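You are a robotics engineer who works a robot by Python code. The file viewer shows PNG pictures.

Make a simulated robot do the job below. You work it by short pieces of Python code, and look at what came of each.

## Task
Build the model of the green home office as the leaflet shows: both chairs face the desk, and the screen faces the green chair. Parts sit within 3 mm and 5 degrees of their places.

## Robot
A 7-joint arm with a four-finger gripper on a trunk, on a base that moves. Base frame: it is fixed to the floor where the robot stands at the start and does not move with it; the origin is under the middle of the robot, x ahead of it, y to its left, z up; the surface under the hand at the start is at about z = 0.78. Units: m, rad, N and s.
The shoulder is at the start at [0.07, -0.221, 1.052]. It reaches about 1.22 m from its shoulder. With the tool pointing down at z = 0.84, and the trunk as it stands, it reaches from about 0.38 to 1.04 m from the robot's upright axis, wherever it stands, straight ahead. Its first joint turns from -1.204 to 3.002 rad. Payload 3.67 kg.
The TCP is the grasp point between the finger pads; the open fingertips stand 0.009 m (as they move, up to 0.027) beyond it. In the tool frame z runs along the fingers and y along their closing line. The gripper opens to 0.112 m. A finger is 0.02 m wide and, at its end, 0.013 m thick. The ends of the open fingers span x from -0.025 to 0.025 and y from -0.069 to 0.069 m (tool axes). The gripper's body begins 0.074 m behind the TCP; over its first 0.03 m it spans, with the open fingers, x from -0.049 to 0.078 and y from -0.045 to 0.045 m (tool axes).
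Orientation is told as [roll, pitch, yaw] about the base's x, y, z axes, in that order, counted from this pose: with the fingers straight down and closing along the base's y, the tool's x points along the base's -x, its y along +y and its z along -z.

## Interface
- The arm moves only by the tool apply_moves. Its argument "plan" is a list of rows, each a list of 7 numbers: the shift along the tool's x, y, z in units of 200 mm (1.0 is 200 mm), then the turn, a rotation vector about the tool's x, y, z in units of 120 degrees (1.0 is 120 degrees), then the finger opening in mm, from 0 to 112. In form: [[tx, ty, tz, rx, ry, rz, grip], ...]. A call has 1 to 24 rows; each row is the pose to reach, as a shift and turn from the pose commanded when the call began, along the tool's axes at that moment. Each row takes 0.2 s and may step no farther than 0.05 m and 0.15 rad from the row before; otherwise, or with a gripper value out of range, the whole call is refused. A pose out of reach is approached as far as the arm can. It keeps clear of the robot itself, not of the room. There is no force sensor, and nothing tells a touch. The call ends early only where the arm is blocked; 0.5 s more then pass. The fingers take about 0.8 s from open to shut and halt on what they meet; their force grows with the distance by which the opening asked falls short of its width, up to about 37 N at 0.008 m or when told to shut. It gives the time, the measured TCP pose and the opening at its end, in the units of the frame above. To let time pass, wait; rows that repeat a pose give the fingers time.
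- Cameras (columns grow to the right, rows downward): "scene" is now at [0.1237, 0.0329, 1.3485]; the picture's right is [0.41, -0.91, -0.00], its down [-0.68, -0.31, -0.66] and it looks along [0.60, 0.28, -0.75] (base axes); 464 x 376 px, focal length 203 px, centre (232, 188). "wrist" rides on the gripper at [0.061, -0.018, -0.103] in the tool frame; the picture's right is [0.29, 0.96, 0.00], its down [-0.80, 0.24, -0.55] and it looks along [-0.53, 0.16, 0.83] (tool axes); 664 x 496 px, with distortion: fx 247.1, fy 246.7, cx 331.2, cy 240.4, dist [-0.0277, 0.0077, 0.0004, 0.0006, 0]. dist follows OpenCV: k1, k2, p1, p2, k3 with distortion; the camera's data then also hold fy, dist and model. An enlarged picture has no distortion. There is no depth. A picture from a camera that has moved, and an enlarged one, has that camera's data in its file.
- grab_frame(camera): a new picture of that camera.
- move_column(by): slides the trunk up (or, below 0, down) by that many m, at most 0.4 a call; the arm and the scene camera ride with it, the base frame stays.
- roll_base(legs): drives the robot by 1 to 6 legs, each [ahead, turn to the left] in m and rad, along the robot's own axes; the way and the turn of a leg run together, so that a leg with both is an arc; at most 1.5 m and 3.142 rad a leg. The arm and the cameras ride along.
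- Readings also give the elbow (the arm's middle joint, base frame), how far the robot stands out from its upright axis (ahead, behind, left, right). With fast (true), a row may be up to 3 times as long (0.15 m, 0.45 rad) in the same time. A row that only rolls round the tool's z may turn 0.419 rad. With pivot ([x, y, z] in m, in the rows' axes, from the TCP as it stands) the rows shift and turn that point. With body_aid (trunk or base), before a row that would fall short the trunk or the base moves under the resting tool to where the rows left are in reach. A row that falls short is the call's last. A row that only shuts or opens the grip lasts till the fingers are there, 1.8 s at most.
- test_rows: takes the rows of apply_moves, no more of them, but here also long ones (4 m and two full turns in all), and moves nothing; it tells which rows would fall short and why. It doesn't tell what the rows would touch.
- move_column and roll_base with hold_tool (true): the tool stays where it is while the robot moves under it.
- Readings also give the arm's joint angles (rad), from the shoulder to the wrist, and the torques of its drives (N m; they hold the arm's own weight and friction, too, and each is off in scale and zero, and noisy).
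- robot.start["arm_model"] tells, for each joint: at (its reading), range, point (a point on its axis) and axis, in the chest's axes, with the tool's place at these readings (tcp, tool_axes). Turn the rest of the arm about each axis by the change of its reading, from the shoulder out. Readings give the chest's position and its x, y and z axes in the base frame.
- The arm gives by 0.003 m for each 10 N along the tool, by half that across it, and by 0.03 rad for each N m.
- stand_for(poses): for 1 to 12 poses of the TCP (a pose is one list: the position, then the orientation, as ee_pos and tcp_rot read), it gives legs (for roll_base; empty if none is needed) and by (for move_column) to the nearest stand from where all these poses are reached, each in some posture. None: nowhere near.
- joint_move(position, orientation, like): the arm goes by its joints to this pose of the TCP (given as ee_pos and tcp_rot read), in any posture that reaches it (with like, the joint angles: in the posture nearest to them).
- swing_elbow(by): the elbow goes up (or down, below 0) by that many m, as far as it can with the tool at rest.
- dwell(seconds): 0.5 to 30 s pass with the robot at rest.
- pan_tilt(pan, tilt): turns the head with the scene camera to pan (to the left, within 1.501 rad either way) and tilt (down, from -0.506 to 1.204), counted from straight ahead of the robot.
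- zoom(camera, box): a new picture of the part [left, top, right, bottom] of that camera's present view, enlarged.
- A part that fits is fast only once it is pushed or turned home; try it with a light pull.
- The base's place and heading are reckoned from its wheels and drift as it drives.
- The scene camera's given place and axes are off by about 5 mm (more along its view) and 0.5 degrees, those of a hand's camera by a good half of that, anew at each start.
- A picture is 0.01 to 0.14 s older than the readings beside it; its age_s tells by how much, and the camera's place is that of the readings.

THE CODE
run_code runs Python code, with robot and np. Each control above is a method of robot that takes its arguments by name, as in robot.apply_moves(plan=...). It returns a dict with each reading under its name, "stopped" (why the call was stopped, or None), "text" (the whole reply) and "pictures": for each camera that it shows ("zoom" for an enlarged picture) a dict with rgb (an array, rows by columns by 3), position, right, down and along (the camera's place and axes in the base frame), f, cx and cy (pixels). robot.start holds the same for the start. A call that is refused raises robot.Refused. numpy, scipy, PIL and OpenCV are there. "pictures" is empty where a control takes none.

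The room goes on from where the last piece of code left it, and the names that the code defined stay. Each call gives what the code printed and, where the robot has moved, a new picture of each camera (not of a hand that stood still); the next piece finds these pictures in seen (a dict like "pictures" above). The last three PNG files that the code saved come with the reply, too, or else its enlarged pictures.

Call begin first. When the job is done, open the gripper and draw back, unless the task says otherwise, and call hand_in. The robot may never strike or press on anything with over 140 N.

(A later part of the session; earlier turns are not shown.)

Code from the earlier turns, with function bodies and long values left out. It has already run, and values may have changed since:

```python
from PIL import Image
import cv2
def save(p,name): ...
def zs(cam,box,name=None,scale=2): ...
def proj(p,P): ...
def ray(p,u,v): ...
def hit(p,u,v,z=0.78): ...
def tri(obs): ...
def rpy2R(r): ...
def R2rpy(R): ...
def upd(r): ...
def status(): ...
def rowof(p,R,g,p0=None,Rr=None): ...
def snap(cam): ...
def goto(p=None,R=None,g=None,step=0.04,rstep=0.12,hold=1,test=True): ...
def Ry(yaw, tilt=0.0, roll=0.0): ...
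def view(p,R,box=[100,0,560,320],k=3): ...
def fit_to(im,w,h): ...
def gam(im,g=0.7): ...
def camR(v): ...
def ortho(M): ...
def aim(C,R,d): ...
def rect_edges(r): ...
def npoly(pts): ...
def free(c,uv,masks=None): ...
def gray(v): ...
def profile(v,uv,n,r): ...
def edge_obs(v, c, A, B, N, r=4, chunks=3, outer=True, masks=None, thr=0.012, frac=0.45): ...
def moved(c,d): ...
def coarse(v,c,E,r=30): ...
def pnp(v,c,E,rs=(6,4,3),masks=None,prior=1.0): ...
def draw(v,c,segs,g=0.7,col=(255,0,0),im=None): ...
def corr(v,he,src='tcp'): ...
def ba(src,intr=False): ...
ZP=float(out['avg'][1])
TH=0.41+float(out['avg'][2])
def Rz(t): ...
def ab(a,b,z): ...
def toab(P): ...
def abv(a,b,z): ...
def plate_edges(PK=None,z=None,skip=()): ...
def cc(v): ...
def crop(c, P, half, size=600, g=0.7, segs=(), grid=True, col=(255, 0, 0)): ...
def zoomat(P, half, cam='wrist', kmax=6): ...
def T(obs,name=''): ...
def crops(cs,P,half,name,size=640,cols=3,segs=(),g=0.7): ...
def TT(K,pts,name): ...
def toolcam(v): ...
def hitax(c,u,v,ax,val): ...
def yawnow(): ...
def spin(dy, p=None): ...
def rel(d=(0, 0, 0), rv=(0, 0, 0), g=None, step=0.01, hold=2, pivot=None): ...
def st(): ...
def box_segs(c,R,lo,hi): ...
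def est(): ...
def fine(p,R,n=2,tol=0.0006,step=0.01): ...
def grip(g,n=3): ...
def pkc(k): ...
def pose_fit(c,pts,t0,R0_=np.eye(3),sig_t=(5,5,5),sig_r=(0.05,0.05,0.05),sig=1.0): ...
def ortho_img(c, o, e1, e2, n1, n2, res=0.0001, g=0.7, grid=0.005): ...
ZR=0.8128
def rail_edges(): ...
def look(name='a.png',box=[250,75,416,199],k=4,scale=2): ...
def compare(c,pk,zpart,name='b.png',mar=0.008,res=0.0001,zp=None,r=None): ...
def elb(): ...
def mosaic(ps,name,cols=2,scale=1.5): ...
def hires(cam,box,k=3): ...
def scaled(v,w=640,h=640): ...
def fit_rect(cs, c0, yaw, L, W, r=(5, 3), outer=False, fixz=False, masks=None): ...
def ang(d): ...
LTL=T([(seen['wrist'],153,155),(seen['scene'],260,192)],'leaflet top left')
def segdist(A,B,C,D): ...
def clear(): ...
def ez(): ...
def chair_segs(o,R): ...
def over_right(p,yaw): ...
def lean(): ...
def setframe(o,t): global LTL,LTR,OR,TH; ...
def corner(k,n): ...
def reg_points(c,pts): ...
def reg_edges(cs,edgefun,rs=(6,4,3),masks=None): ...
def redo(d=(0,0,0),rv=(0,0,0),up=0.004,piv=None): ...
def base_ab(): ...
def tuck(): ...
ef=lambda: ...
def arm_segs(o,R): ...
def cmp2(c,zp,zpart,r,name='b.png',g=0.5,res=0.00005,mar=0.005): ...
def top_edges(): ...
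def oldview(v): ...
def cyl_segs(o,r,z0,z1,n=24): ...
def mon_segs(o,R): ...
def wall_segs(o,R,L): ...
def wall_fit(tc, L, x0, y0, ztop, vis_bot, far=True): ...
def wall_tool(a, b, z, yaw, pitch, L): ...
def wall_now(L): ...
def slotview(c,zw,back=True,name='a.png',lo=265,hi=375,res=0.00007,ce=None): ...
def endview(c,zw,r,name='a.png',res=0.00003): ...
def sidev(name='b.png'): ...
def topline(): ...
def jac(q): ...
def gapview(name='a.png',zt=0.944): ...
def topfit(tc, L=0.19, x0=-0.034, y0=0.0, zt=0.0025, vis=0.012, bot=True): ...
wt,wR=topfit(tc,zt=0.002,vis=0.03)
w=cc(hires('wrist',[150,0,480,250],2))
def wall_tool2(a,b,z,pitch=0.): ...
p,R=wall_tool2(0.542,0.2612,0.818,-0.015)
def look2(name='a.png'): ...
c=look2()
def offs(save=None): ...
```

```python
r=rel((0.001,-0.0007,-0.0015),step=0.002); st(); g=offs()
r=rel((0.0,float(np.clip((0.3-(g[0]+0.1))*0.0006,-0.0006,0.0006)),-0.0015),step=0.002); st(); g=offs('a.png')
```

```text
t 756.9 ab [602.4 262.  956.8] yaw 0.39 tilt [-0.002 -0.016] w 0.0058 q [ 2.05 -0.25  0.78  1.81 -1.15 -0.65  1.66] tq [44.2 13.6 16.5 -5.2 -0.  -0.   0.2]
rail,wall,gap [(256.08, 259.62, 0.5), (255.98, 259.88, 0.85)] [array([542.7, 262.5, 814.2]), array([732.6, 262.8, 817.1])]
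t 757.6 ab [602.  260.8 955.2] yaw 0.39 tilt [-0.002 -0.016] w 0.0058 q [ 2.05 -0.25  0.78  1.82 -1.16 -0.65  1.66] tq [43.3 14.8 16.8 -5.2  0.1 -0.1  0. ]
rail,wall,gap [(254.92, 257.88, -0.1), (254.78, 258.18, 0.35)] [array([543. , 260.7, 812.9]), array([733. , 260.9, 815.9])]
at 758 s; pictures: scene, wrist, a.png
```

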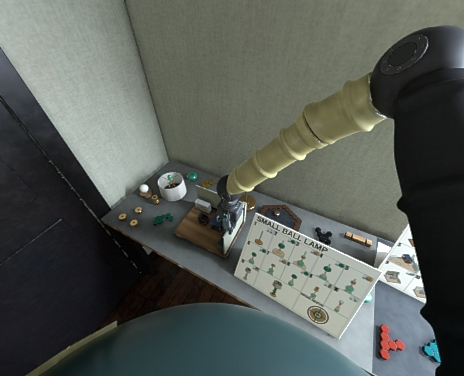

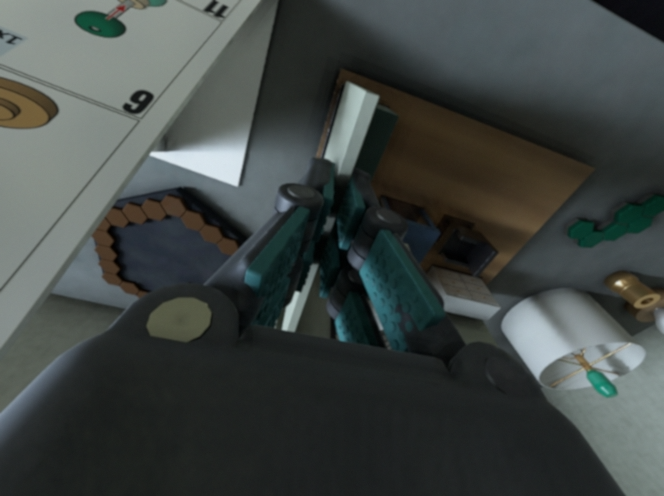

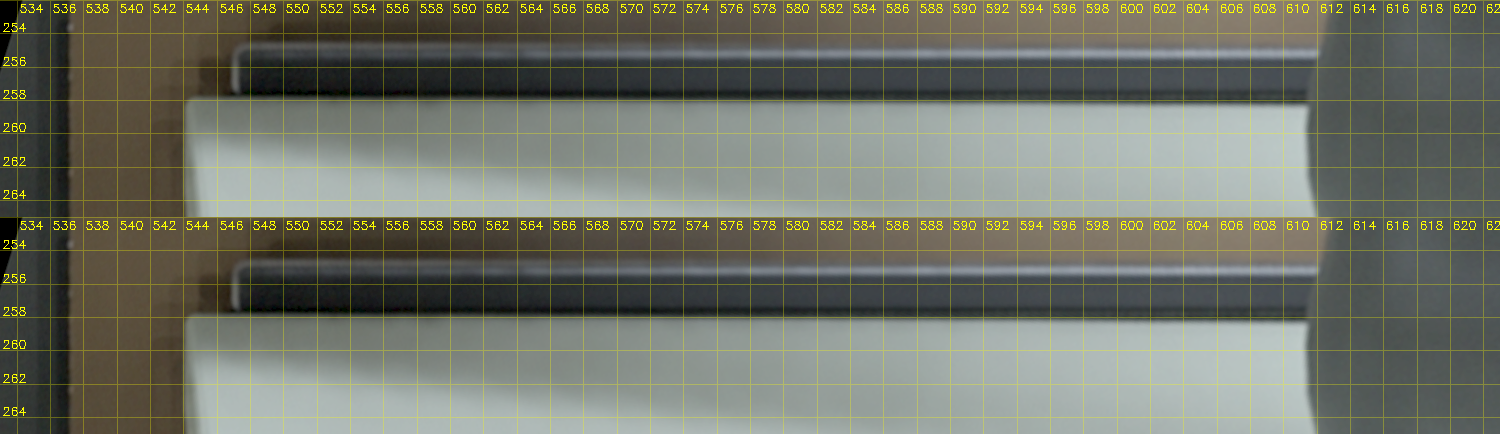

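```python
r=rel((0.0005,0.0001,-0.0015),step=0.002); st(); g=offs()
r=rel((0.0005,0.0,-0.0015),step=0.002); st(); g=offs('a.png')
zs('scene',[195,185,272,262],'b.png')
```

```text
t 758.3 ab [602.4 260.5 955.4] yaw 0.16 tilt [-0.003 -0.015] w 0.0058 q [ 2.05 -0.25  0.78  1.82 -1.16 -0.64  1.67] tq [43.3 13.8 16.7 -5.1  0.  -0.2 -0. ]
rail,wall,gap [(255.38, 258.27, -0.15), (255.28, 258.42, 0.1)] [array([543.2, 261.2, 811.4]), array([733.2, 260.7, 814.2])]
t 759.0 ab [603.4 260.3 953.4] yaw 0.16 tilt [-0.001 -0.015] w 0.0058 q [ 2.04 -0.25  0.78  1.81 -1.16 -0.64  1.67] tq [42.7 14.1 16.7 -5.6 -0.1 -0.1 -0.2]
rail,wall,gap [(255.32, 258.27, -0.1), (255.18, 258.27, 0.05)] [array([543.7, 261. , 810.3]), array([733.7, 260.5, 813.1])]
at 759 s; pictures: scene, wrist, a.png, b.png
```

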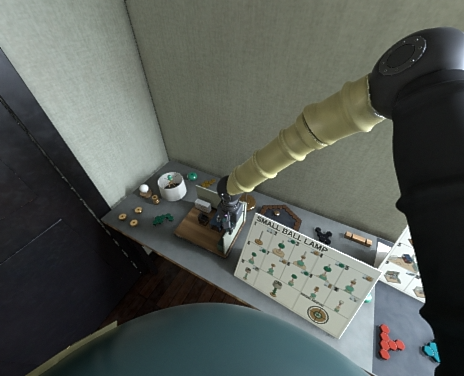

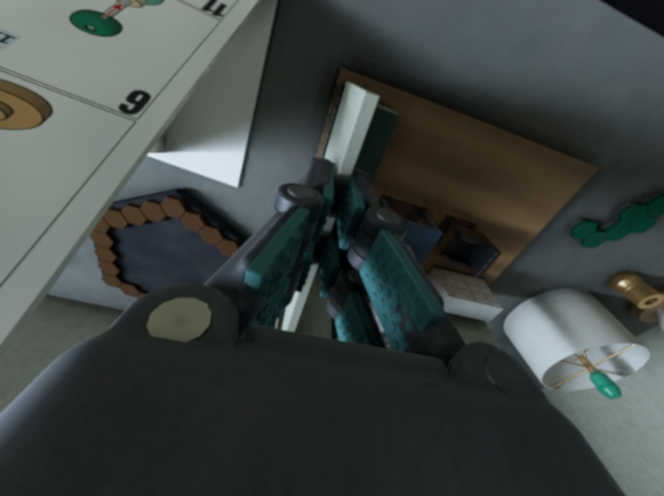

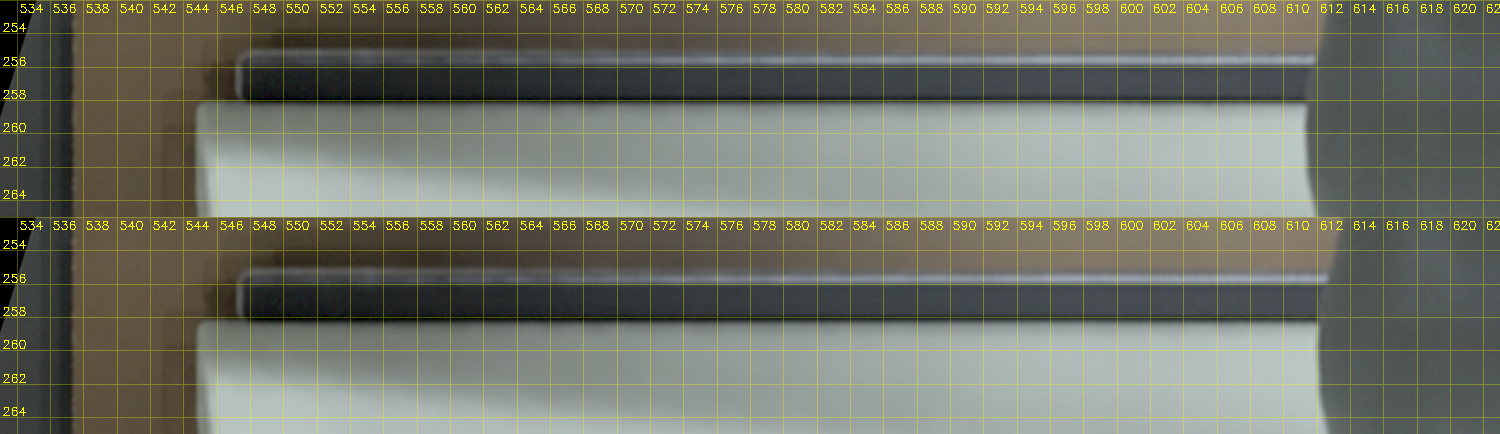

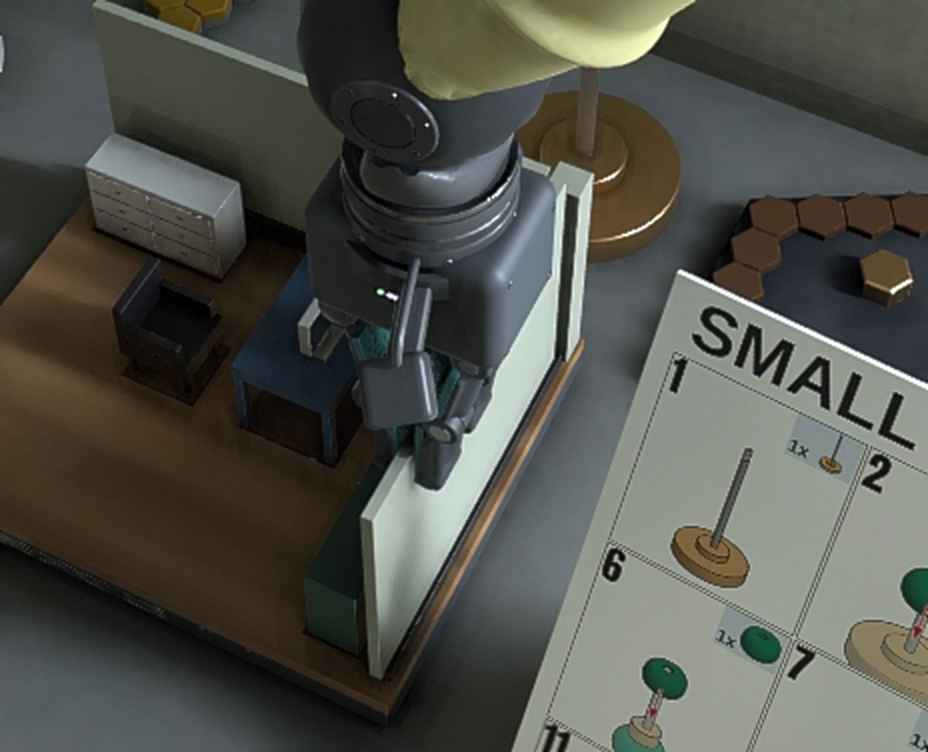

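```python
r=rel((0.0008,0.0003,-0.0015),(0,0,0.001),step=0.002); st(); g=offs()
r=rel((0.0008,0.0,-0.0015),step=0.002); st(); g=offs('a.png')
def side2(name='b.png'):
    cs=hires('scene',[195,185,272,262],6)
    Image.fromarray(ortho_img(cs,ab(0,0.2573,0),Rz(TH)@[1,0,0],np.array([0,0,-1.]),(0.5,0.76),(-0.97,-0.78),0.0002,g=0.7)).save(name); return cs
cs=side2()
```

```text
t 759.7 ab [604.9 261.5 951. ] yaw 0.16 tilt [-0.001 -0.015] w 0.0058 q [ 2.04 -0.25  0.77  1.81 -1.16 -0.64  1.66] tq [43.4 13.7 16.6 -5.  -0.2  0.1  0.1]
rail,wall,gap [(256.23, 259.27, -0.0), (256.08, 259.27, 0.15)] [array([545.4, 262. , 808.4]), array([735.3, 261.6, 811.3])]
t 760.4 ab [605.  260.8 948.7] yaw 0.16 tilt [-0.001 -0.015] w 0.0058 q [ 2.04 -0.25  0.77  1.81 -1.16 -0.64  1.66] tq [44.  13.5 16.6 -5.1 -0.1 -0.1  0. ]
rail,wall,gap [(256.12, 259.32, 0.15), (256.02, 259.27, 0.2)] [array([545.9, 262. , 806. ]), array([735.9, 261.5, 809. ])]
at 760 s; pictures: scene, wrist, a.png, b.png
```

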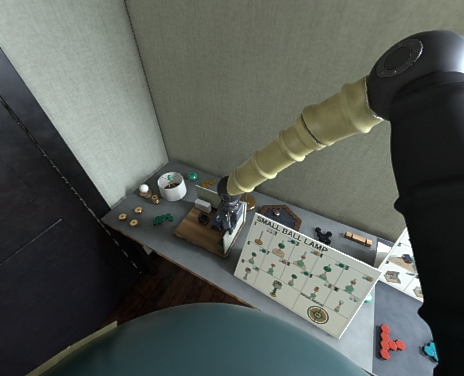

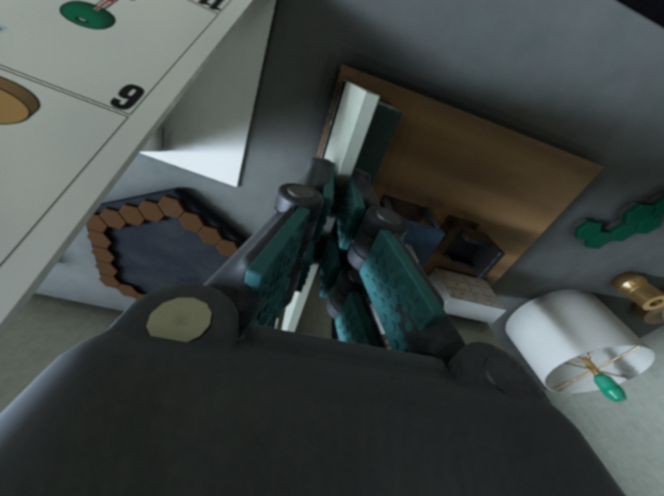

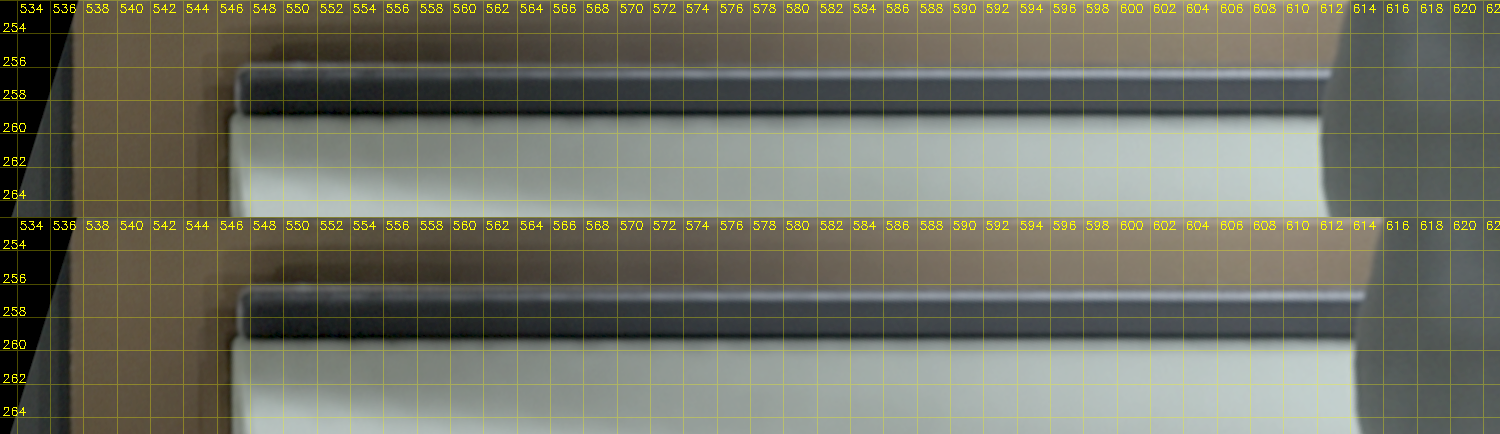

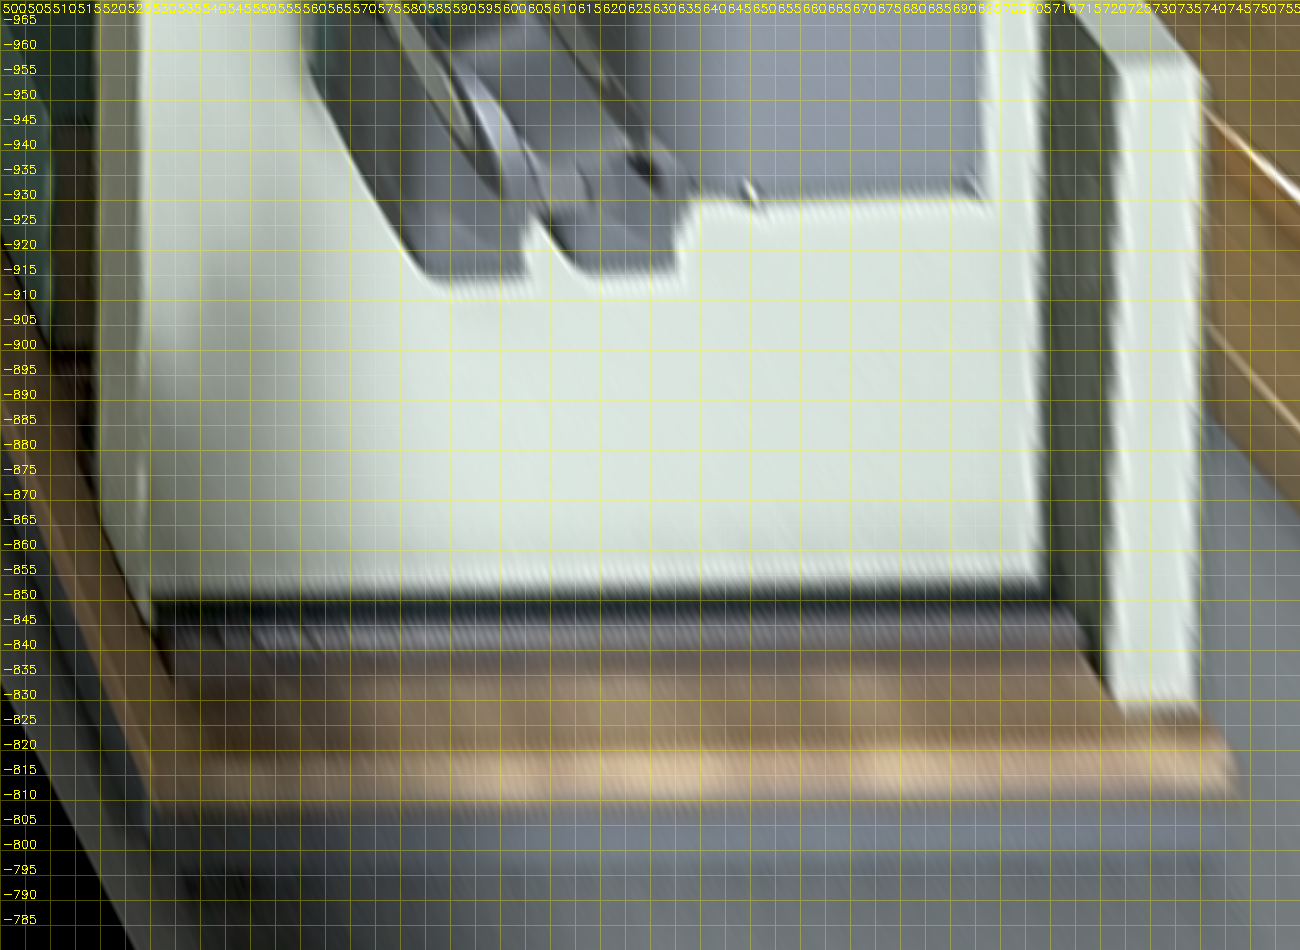

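```python
def end2(name='a.png'):
    c=cc(hires('wrist',[300,40,411,123],6))
    Image.fromarray(ortho_img(c,ab(0,0,ZP),Rz(TH)@[1,0,0],Rz(TH)@[0,1,0],(0.534,0.56199),(0.252,0.26999),0.000025,g=0.5,grid=0.002)).save(name)
r=rel((0.0008,0.0,0),step=0.002); st(); print(wall_now(0.19)); end2('a.png')
r=rel((0.0,0.0,-0.002),step=0.002); st(); print(wall_now(0.19))
r=rel((0.0,0.0,-0.002),step=0.002); st(); print(wall_now(0.19)); end2('b.png')
```

```text
t 761.1 ab [605.1 260.9 950.1] yaw 0.16 tilt [-0.001 -0.013] w 0.0058 q [ 2.04 -0.25  0.77  1.8  -1.15 -0.65  1.66] tq [43.7 14.2 17.1 -5.6 -0.1 -0.1 -0.1]
[array([545.9, 261.1, 806.9]), array([735.9, 260.7, 809.4]), array([544.1, 261.3, 946.9])]
t 762.0 ab [607.1 261.8 948. ] yaw 0.16 tilt [-0.001 -0.015] w 0.0058 q [ 2.04 -0.25  0.77  1.8  -1.16 -0.64  1.66] tq [44.  13.  16.6 -5.5  0.  -0.1  0. ]
[array([547.4, 261.8, 804.6]), array([737.4, 261.4, 807.5]), array([545.3, 262. , 944.6])]
t 762.9 ab [607.8 260.3 945.6] yaw 0.16 tilt [-0.001 -0.015] w 0.0058 q [ 2.03 -0.26  0.76  1.8  -1.16 -0.64  1.66] tq [44.2 12.8 16.7 -5.3 -0.2 -0.   0.1]
[array([547.6, 261.3, 803. ]), array([737.6, 260.8, 805.8]), array([545.5, 261.3, 943. ])]
at 763 s; pictures: scene, wrist, a.png, b.png
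```

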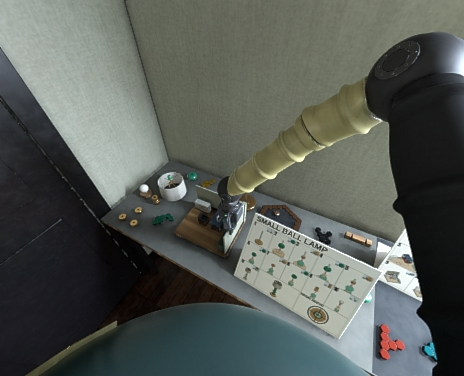

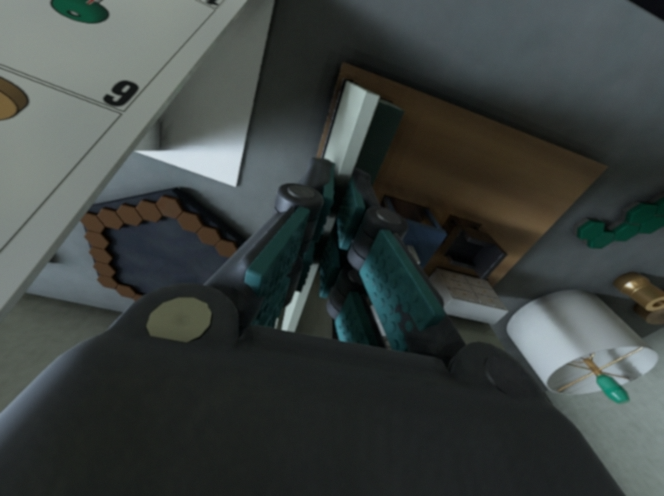

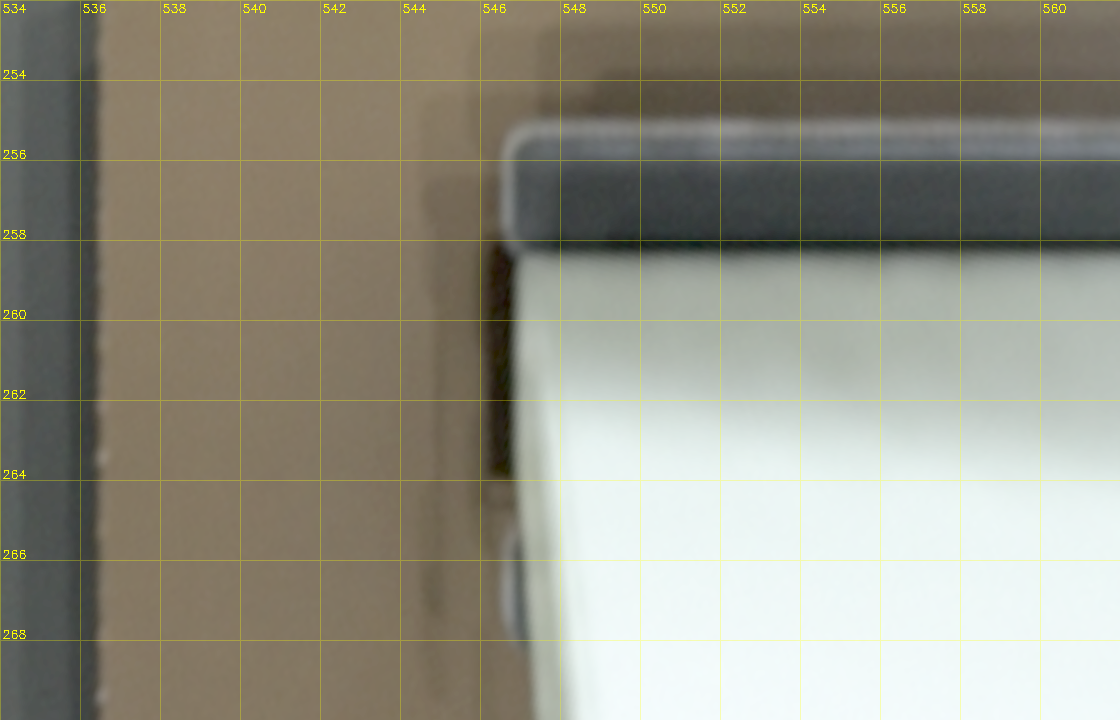

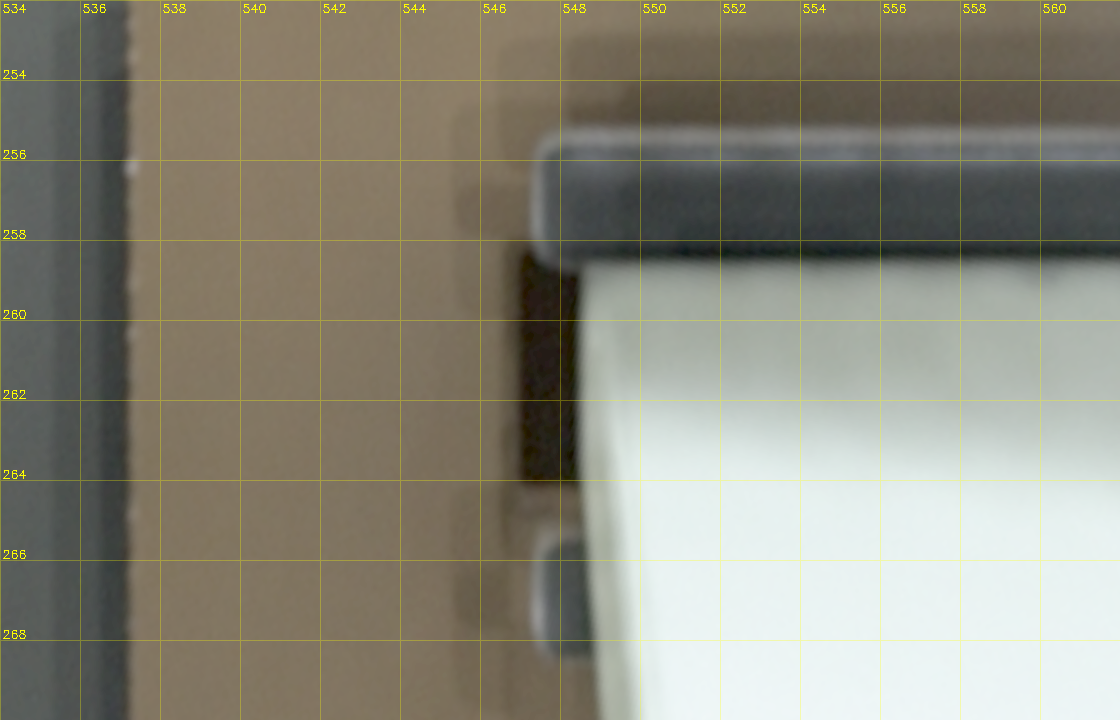

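```python
r=rel((-0.0014,0.0,-0.0005),step=0.002); st(); print(wall_now(0.19)); end2('a.png')
```

```text
t 763.6 ab [604.4 259.9 943.9] yaw 0.21 tilt [-0.002 -0.02 ] w 0.0058 q [ 2.04 -0.26  0.76  1.8  -1.16 -0.63  1.67] tq [43.3 14.4 17.3 -5.2  0.  -0.1 -0. ]
[array([545.9, 261. , 801.4]), array([735.9, 260.8, 805. ]), array([543.2, 261.1, 941.4])]
at 764 s; pictures: scene, wrist, a.png
```

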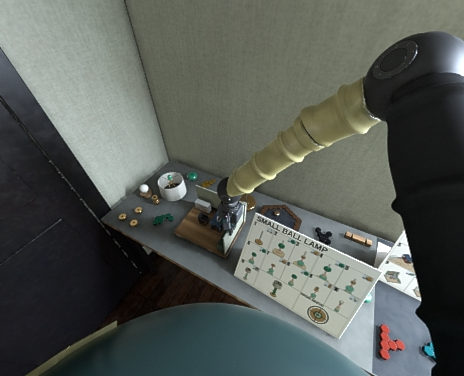

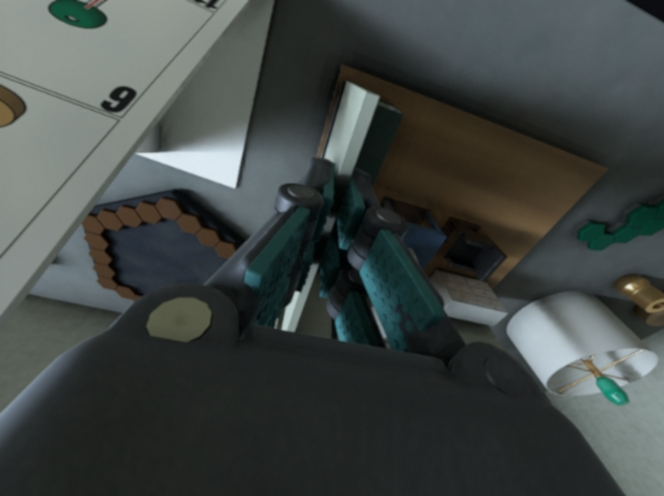

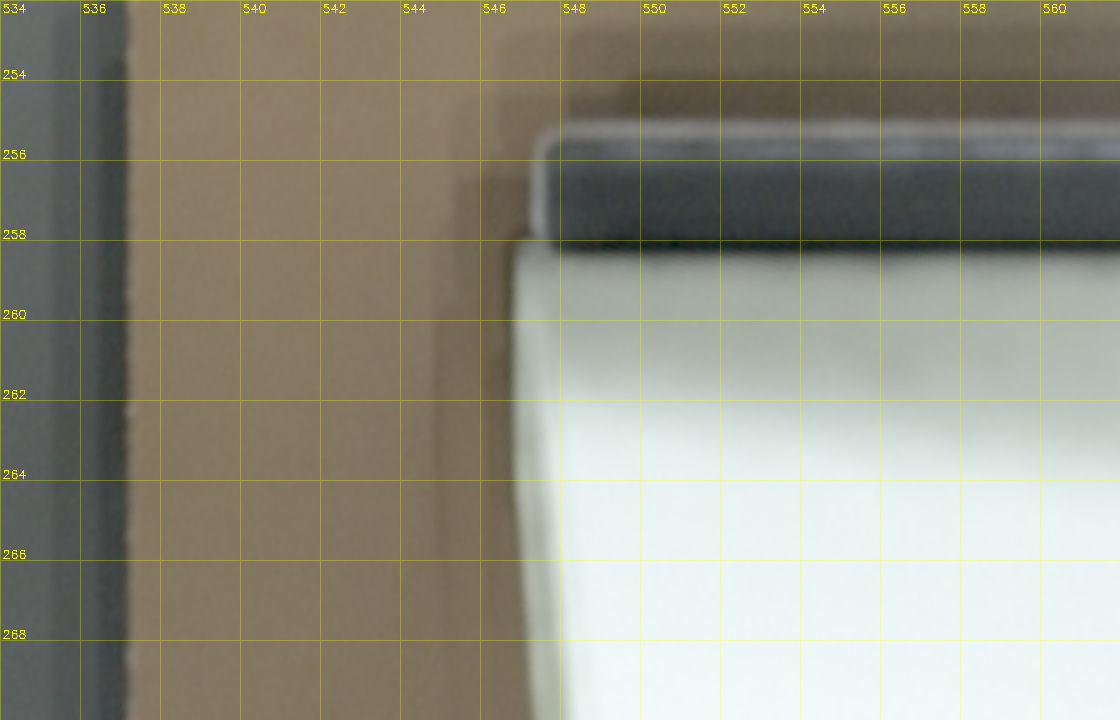

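```python
pv=wt+wR@[0.095,0,0.14]
r=rel((0,0,-0.0005),(0,0.008,0),pivot=pv,hold=3); st(); print(wall_now(0.19))
r=rel((0,0,-0.0005),(0,0.007,0),pivot=pv,hold=3); st(); print(wall_now(0.19))
r=rel((0.0003,0,-0.0015)); st(); print(wall_now(0.19))
end2('a.png'); zs('scene',[195,185,272,262],'b.png')
```

```text
t 764.5 ab [608.3 260.7 943.7] yaw 0.1 tilt [ 0.003 -0.002] w 0.0058 q [ 2.02 -0.25  0.77  1.79 -1.14 -0.65  1.64] tq [44.1 13.6 17.2 -5.   0.  -0.1  0. ]
[array([546.3, 260.8, 801.8]), array([736.3, 260. , 802.3]), array([546. , 261.6, 941.8])]
t 765.4 ab [606.7 262.  943.2] yaw 0.21 tilt [ 0.006 -0.003] w 0.0058 q [ 2.02 -0.26  0.77  1.79 -1.14 -0.65  1.64] tq [43.4 14.5 17.9 -5.4  0.2  0.  -0. ]
[array([545.7, 262. , 801.2]), array([735.7, 261.2, 801.9]), array([545.2, 263.1, 941.2])]
t 766.3 ab [606.6 260.5 940.7] yaw 0.1 tilt [-0.004  0.001] w 0.0058 q [ 2.01 -0.25  0.77  1.79 -1.14 -0.65  1.64] tq [45.1 10.3 16.7 -5.1  0.  -0.1  0.2]
[array([545.2, 262.1, 798.8]), array([735.2, 261.3, 798.5]), array([545.4, 261.9, 938.8])]
at 766 s; pictures: scene, wrist, a.png, b.png
```

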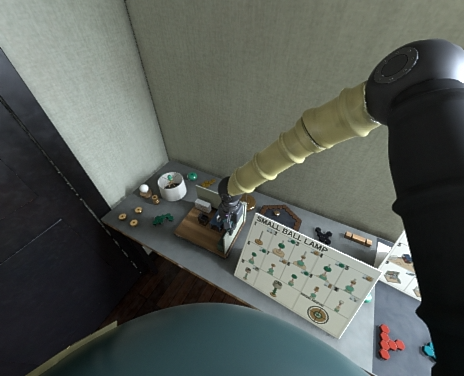

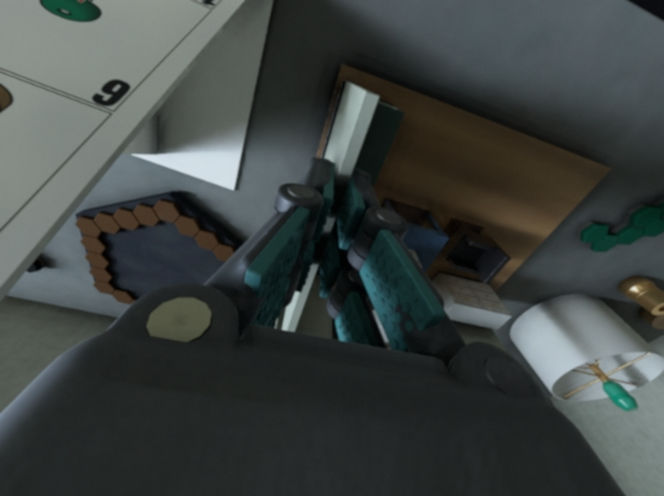

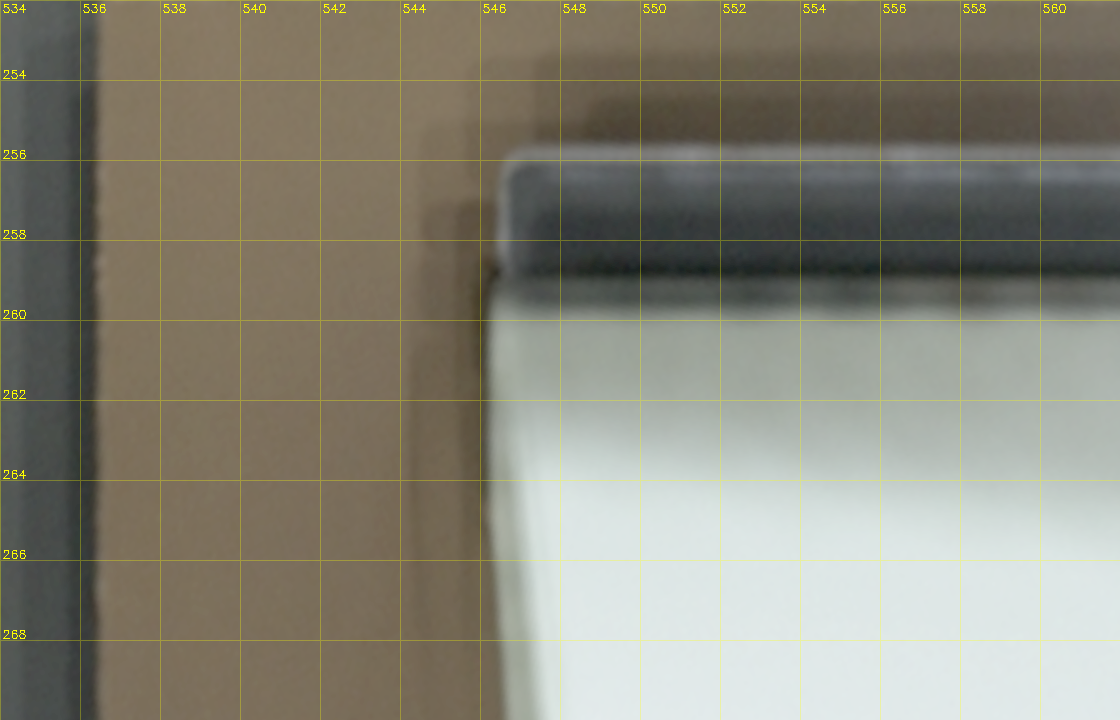

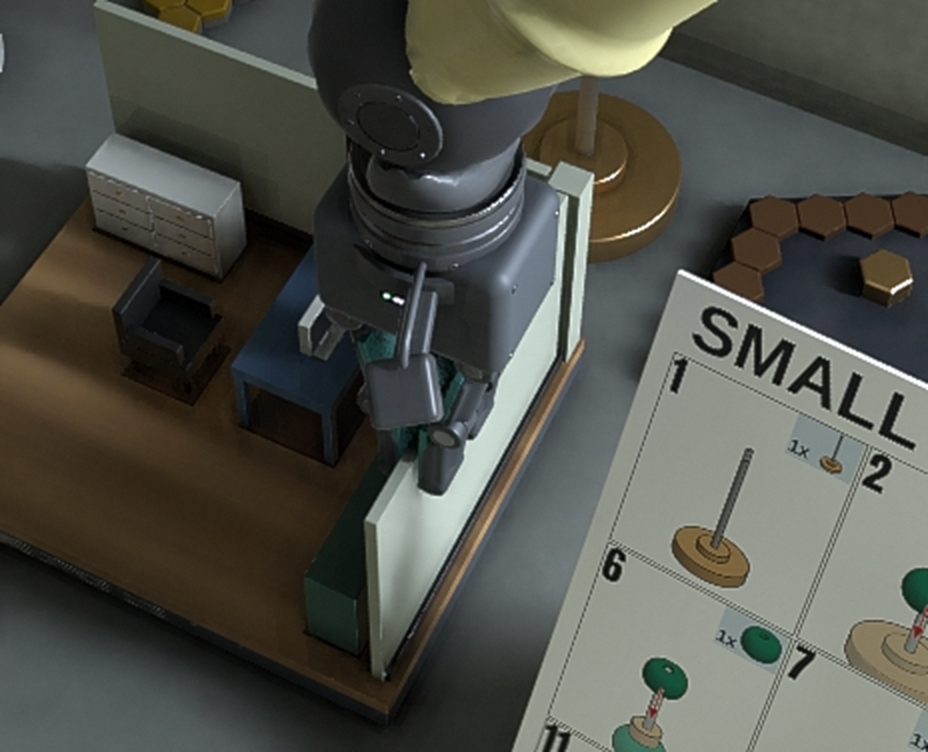

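```python
for i in range(3):
    r=rel((0.0002,0,-0.0013)); st(); print(wall_now(0.19))
print(clear())
zs('scene',[220,190,260,222],'b.png')
```

```text
t 767.0 ab [608.2 259.6 940. ] yaw 0.16 tilt [-0.003 -0.001] w 0.0058 q [ 2.01 -0.25  0.77  1.79 -1.16 -0.65  1.65] tq [42.9 12.4 16.2 -5.2  0.2 -0.2  0.1]
[array([546.8, 260.1, 797.9]), array([736.8, 259.5, 798.2]), array([546.5, 260. , 937.9])]
t 767.7 ab [608.3 259.7 939.9] yaw 0.16 tilt [-0.003 -0.001] w 0.0058 q [ 2.01 -0.25  0.77  1.79 -1.16 -0.65  1.65] tq [42.7 13.3 15.2 -5.3  0.2 -0.2  0.1]
[array([546.9, 260.2, 797.7]), array([736.9, 259.6, 798.2]), array([546.6, 260.1, 937.7])]
t 768.4 ab [608.3 259.7 939.8] yaw 0.16 tilt [-0.003 -0.001] w 0.0058 q [ 2.01 -0.25  0.77  1.79 -1.16 -0.65  1.65] tq [41.3 12.2 14.5 -4.8  0.2 -0.1  0. ]
[array([547. , 260.3, 797.6]), array([737. , 259.6, 798.1]), array([546.6, 260.2, 937.6])]
('elbow', array([ 0.598, -0.045,  1.534]), 'forearm-leaflet', np.float64(0.128), 'hand-leaflet', np.float64(0.078))
at 768 s; pictures: scene, wrist, b.png
```

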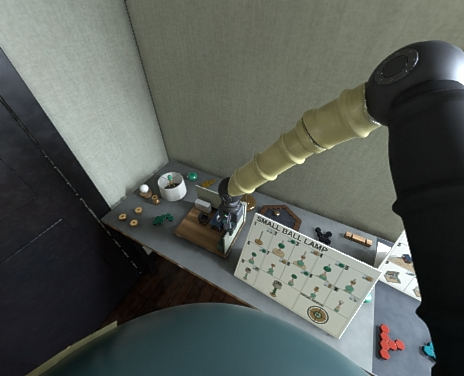

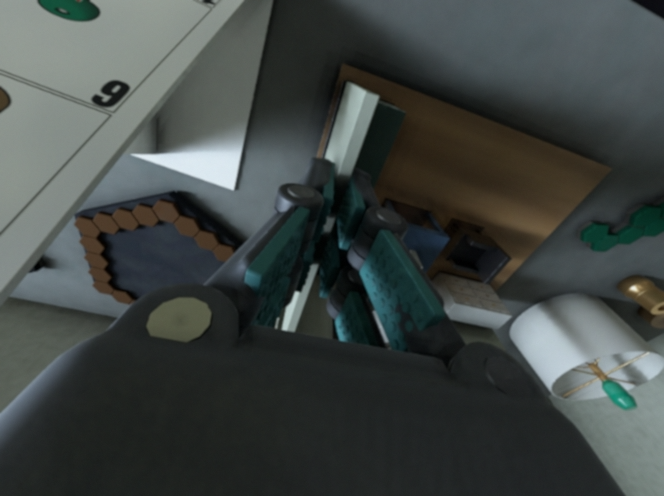

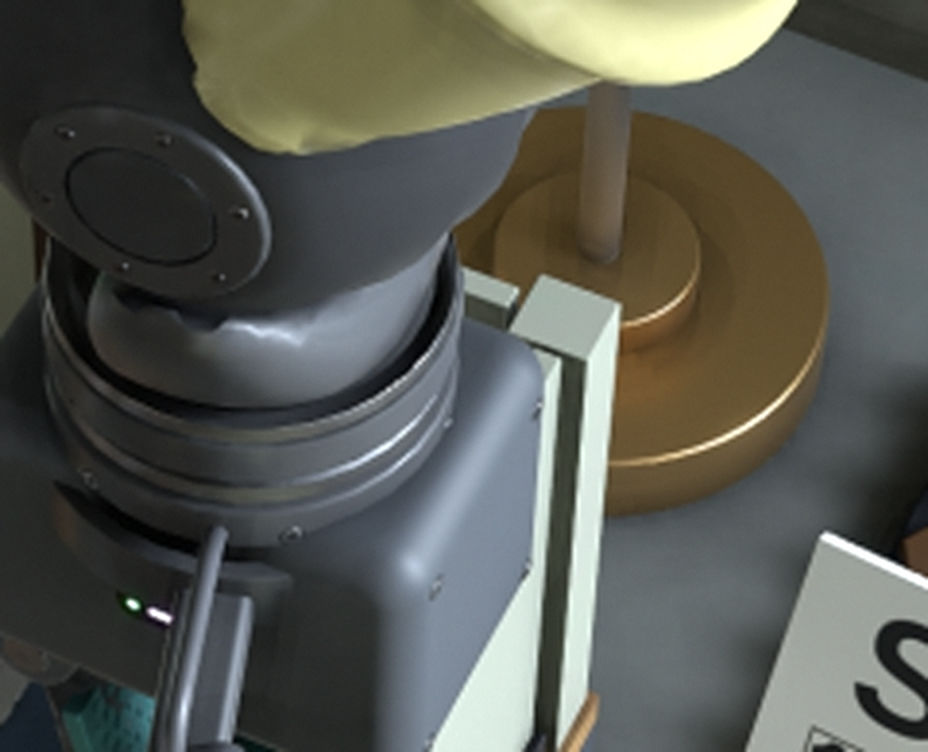

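```python
r=rel((0,0,0.002)); st()
grip(18); st()
r=rel((0,0,0.035),step=0.006); st()
r=rel((0,0,0.06),step=0.015); st(); print(clear())
goto(ab(0.60,0.27,1.18),Ry(0),step=0.03); st(); print(clear())
zs('scene',[170,170,270,265],'b.png')
```

```text
t 769.1 ab [608.4 259.7 939.9] yaw 0.16 tilt [-0.003 -0.001] w 0.0058 q [ 2.01 -0.25  0.77  1.79 -1.16 -0.65  1.65] tq [42.3 12.7 15.4 -5.2 -0.  -0.   0.2]
t 770.1 ab [607.5 260.4 939.5] yaw 0.1 tilt [0.    0.007] w 0.0181 q [ 2.   -0.24  0.77  1.78 -1.15 -0.66  1.64] tq [43.8 13.3 17.1 -5.4  0.3 -0.2  0.1]
t 771.8 ab [607.2 261.4 975.5] yaw 0.1 tilt [-0.     0.005] w 0.0181 q [ 2.05 -0.22  0.81  1.81 -1.12 -0.7   1.62] tq [43.3 14.7 16.9 -5.8  0.2 -0.2  0.1]
t 773.2 ab [ 606.7  261.  1035.5] yaw 0.1 tilt [0.    0.007] w 0.0181 q [ 2.12 -0.16  0.88  1.84 -1.06 -0.76  1.58] tq [42.8 14.1 18.2 -6.6  0.3 -0.2  0.1]
('elbow', array([ 0.581, -0.084,  1.591]), 'forearm-leaflet', np.float64(0.213), 'hand-leaflet', np.float64(0.08))
t 774.8 ab [ 598.6  270.1 1178.3] yaw 0.16 tilt [ 0.005 -0.008] w 0.0181 q [ 2.27 -0.07  1.04  1.85 -0.92 -0.95  1.51] tq [40.2 16.2 18.7 -8.4  0.2 -0.2  0.1]
('elbow', array([ 0.543, -0.131,  1.664]), 'forearm-leaflet', np.float64(0.353), 'hand-leaflet', np.float64(0.15))
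at 775 s; pictures: scene, wrist, b.png
```

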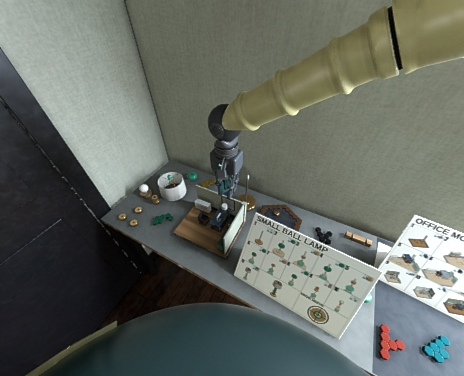

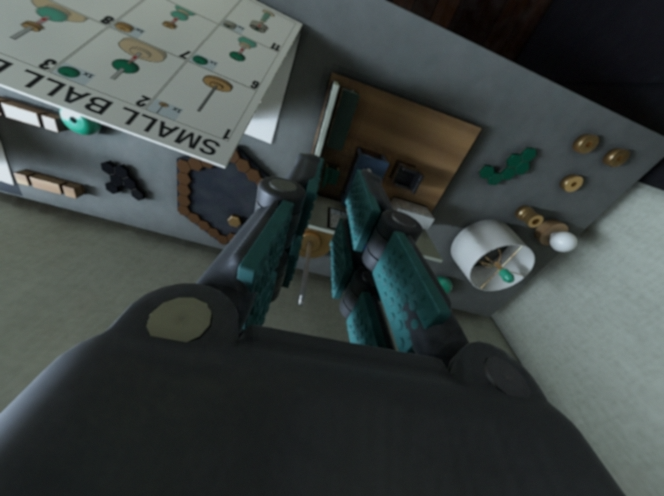

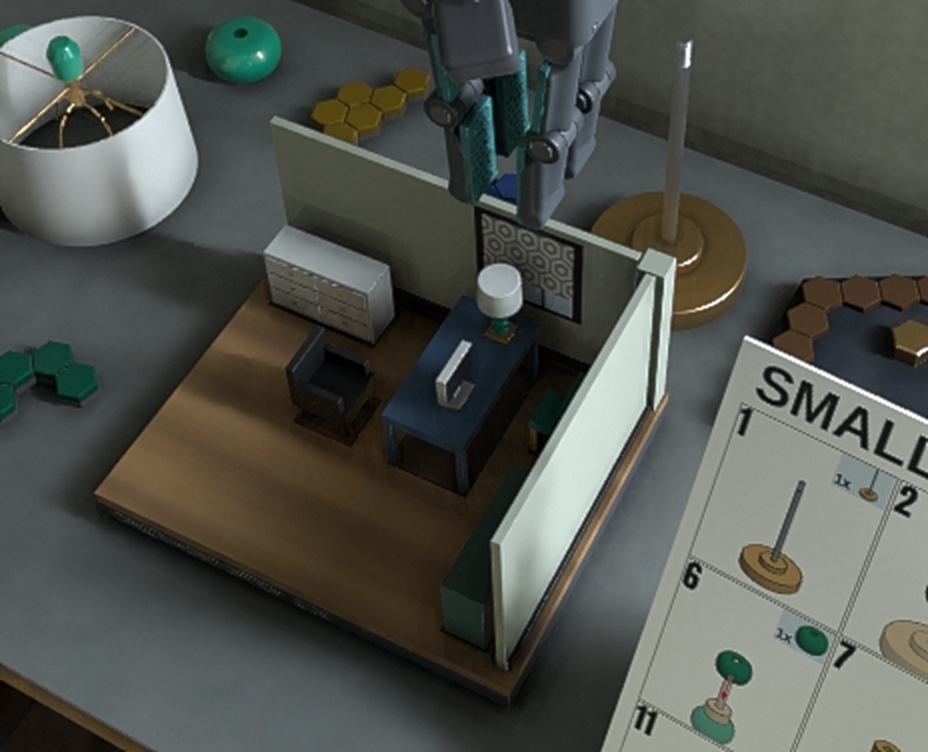

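```python
goto(ab(0.56,0.46,1.16),Ry(np.radians(-35)),g=112,step=0.03); st(); print(clear(),lean())
goto(ab(0.56,0.46,1.06),Ry(np.radians(-35)),step=0.025); st(); print(clear(),lean())
f1=cc(hires('wrist',[200,60,460,320],4)); Image.fromarray(gam(f1['rgb'],0.65)[::-1,::-1]).save('a.png')
```

```text
t 776.7 ab [ 558.2  458.5 1161.9] yaw -35.19 tilt [0.001 0.004] w 0.1117 q [ 2.14 -0.37  1.17  1.49 -0.91 -1.09  2.2 ] tq [39.8 25.4 20.7 -8.5  0.  -0.1  0.1]
('elbow', array([0.539, 0.025, 1.587]), 'forearm-leaflet', np.float64(0.417), 'hand-leaflet', np.float64(0.301)) ('lean(a,b)', array([ 0.0001, -0.0004]), 'chest', array([0.0647, 0.0203, 1.3468]))
t 778.3 ab [ 561.2  462.  1058.7] yaw -35.02 tilt [-0.004 -0.002] w 0.1117 q [ 1.92 -0.39  1.15  1.48 -1.14 -1.08  2.3 ] tq [41.7 15.5 23.  -6.4 -0.  -0.   0.2]
('elbow', array([0.577, 0.032, 1.495]), 'forearm-leaflet', np.float64(0.328), 'hand-leaflet', np.float64(0.286)) ('lean(a,b)', array([-0.0002,  0.0001]), 'chest', array([0.0643, 0.0208, 1.3463]))
at 778 s; pictures: scene, wrist, a.png
```

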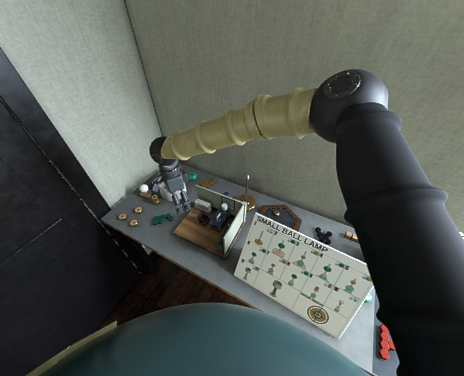

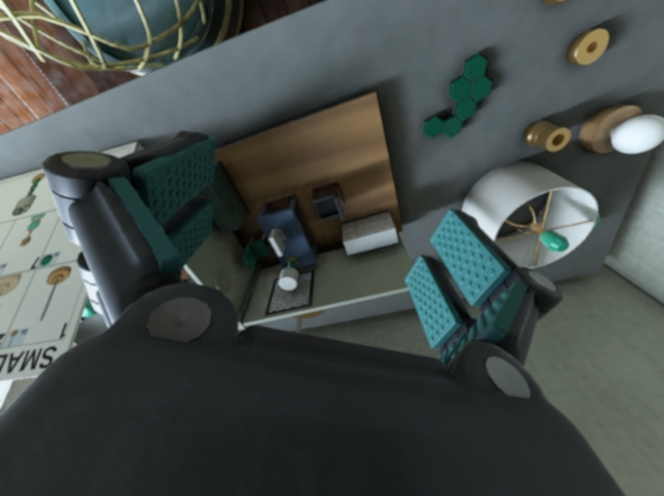

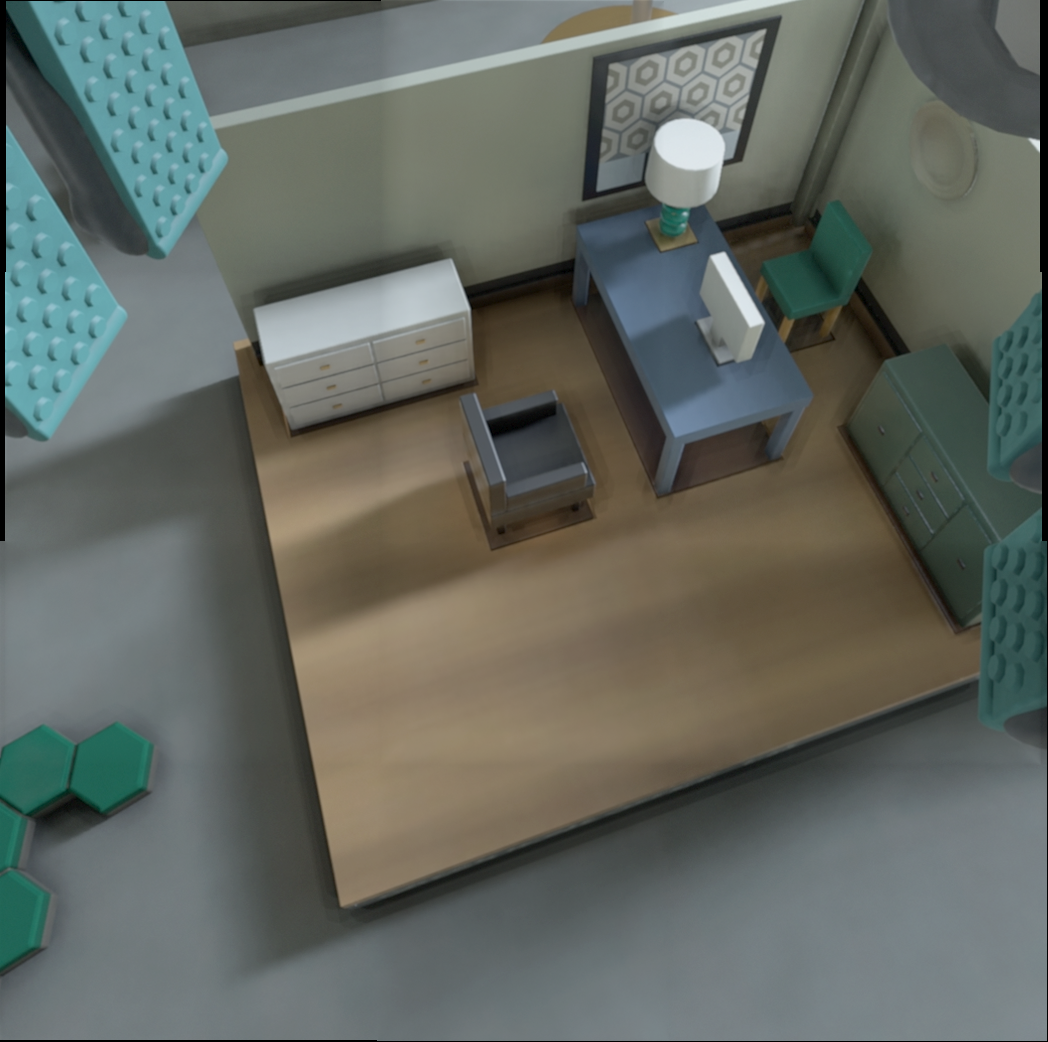

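```python
goto(ab(0.66,0.40,1.10),Ry(np.radians(0)),step=0.03); st(); print(clear(),lean())
g1=cc(hires('wrist',[215,20,480,300],4))
goto(ab(0.76,0.36,1.10),Ry(np.radians(0)),step=0.03); st(); print(clear(),lean())
g2=cc(hires('wrist',[250,0,520,230],4))
def topv(c,z,res=0.00025): return ortho_img(c,ab(0,0,z),Rz(TH)@[0,-1,0],Rz(TH)@[-1,0,0],(-0.545,-0.24001),(-0.77,-0.52501),res,g=0.65,grid=0)
Image.fromarray(topv(g2,0.83)).save('a.png')
Image.fromarray(gam(g1['rgb'],0.65)[::-1,::-1]).save('b.png')
xl=fit_rect([g1,g2],ab(0.7475,0.397,0.9378),TH+np.pi/2,0.25,0.006,r=(6,4,3),masks=[])
xs=fit_rect([g1,g2],ab(0.642,0.2605,0.9378),TH,0.19,0.006,r=(6,4,3),masks=[])
xp=fit_rect([g1,g2],ab(0.7477,0.2613,0.9378),TH,0.0165,0.0165,r=(6,4,3),masks=[])
```

```text
t 780.3 ab [ 662.1  398.8 1099.9] yaw -0.07 tilt [-0.003 -0.002] w 0.1117 q [ 1.87 -0.21  1.2   1.45 -1.2  -1.2   1.55] tq [47.6 10.  25.  -6.   0.2 -0.1  0.2]
('elbow', array([ 0.617, -0.054,  1.483]), 'forearm-leaflet', np.float64(0.32), 'hand-leaflet', np.float64(0.22)) ('lean(a,b)', array([ 0.0005, -0.0002]), 'chest', array([0.0646, 0.0209, 1.3462]))
t 781.6 ab [ 761.   362.4 1101.1] yaw 0.1 tilt [0.004 0.005] w 0.1117 q [ 1.82 -0.16  1.19  1.3  -1.19 -1.25  1.35] tq [51.4  7.6 24.  -6.1  0.  -0.1  0.2]
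('elbow', array([ 0.631, -0.077,  1.461]), 'forearm-leaflet', np.float64(0.322), 'hand-leaflet', np.float64(0.225)) ('lean(a,b)', array([-0.0001,  0.0004]), 'chest', array([0.0632, 0.0217, 1.3465]))
centre [746.6 396.9 938.9] yaw 89.85 L,W [249.9   6.1] n 18 med 0.77
numpy/_core/fromnumeric.py:3860: RuntimeWarning: Mean of empty slice.
  return _methods._mean(a, axis=axis, dtype=dtype,
numpy/_core/_methods.py:144: RuntimeWarning: invalid value encountered in scalar divide
  ret = ret.dtype.type(ret / rcount)
centre [642.  260.5 937.8] yaw 0.0 L,W [190.   6.] n 0 med nan
centre [747.7 261.3 937.8] yaw 0.0 L,W [16.5 16.5] n 0 med nan
at 782 s; pictures: scene, wrist, a.png, b.png
```

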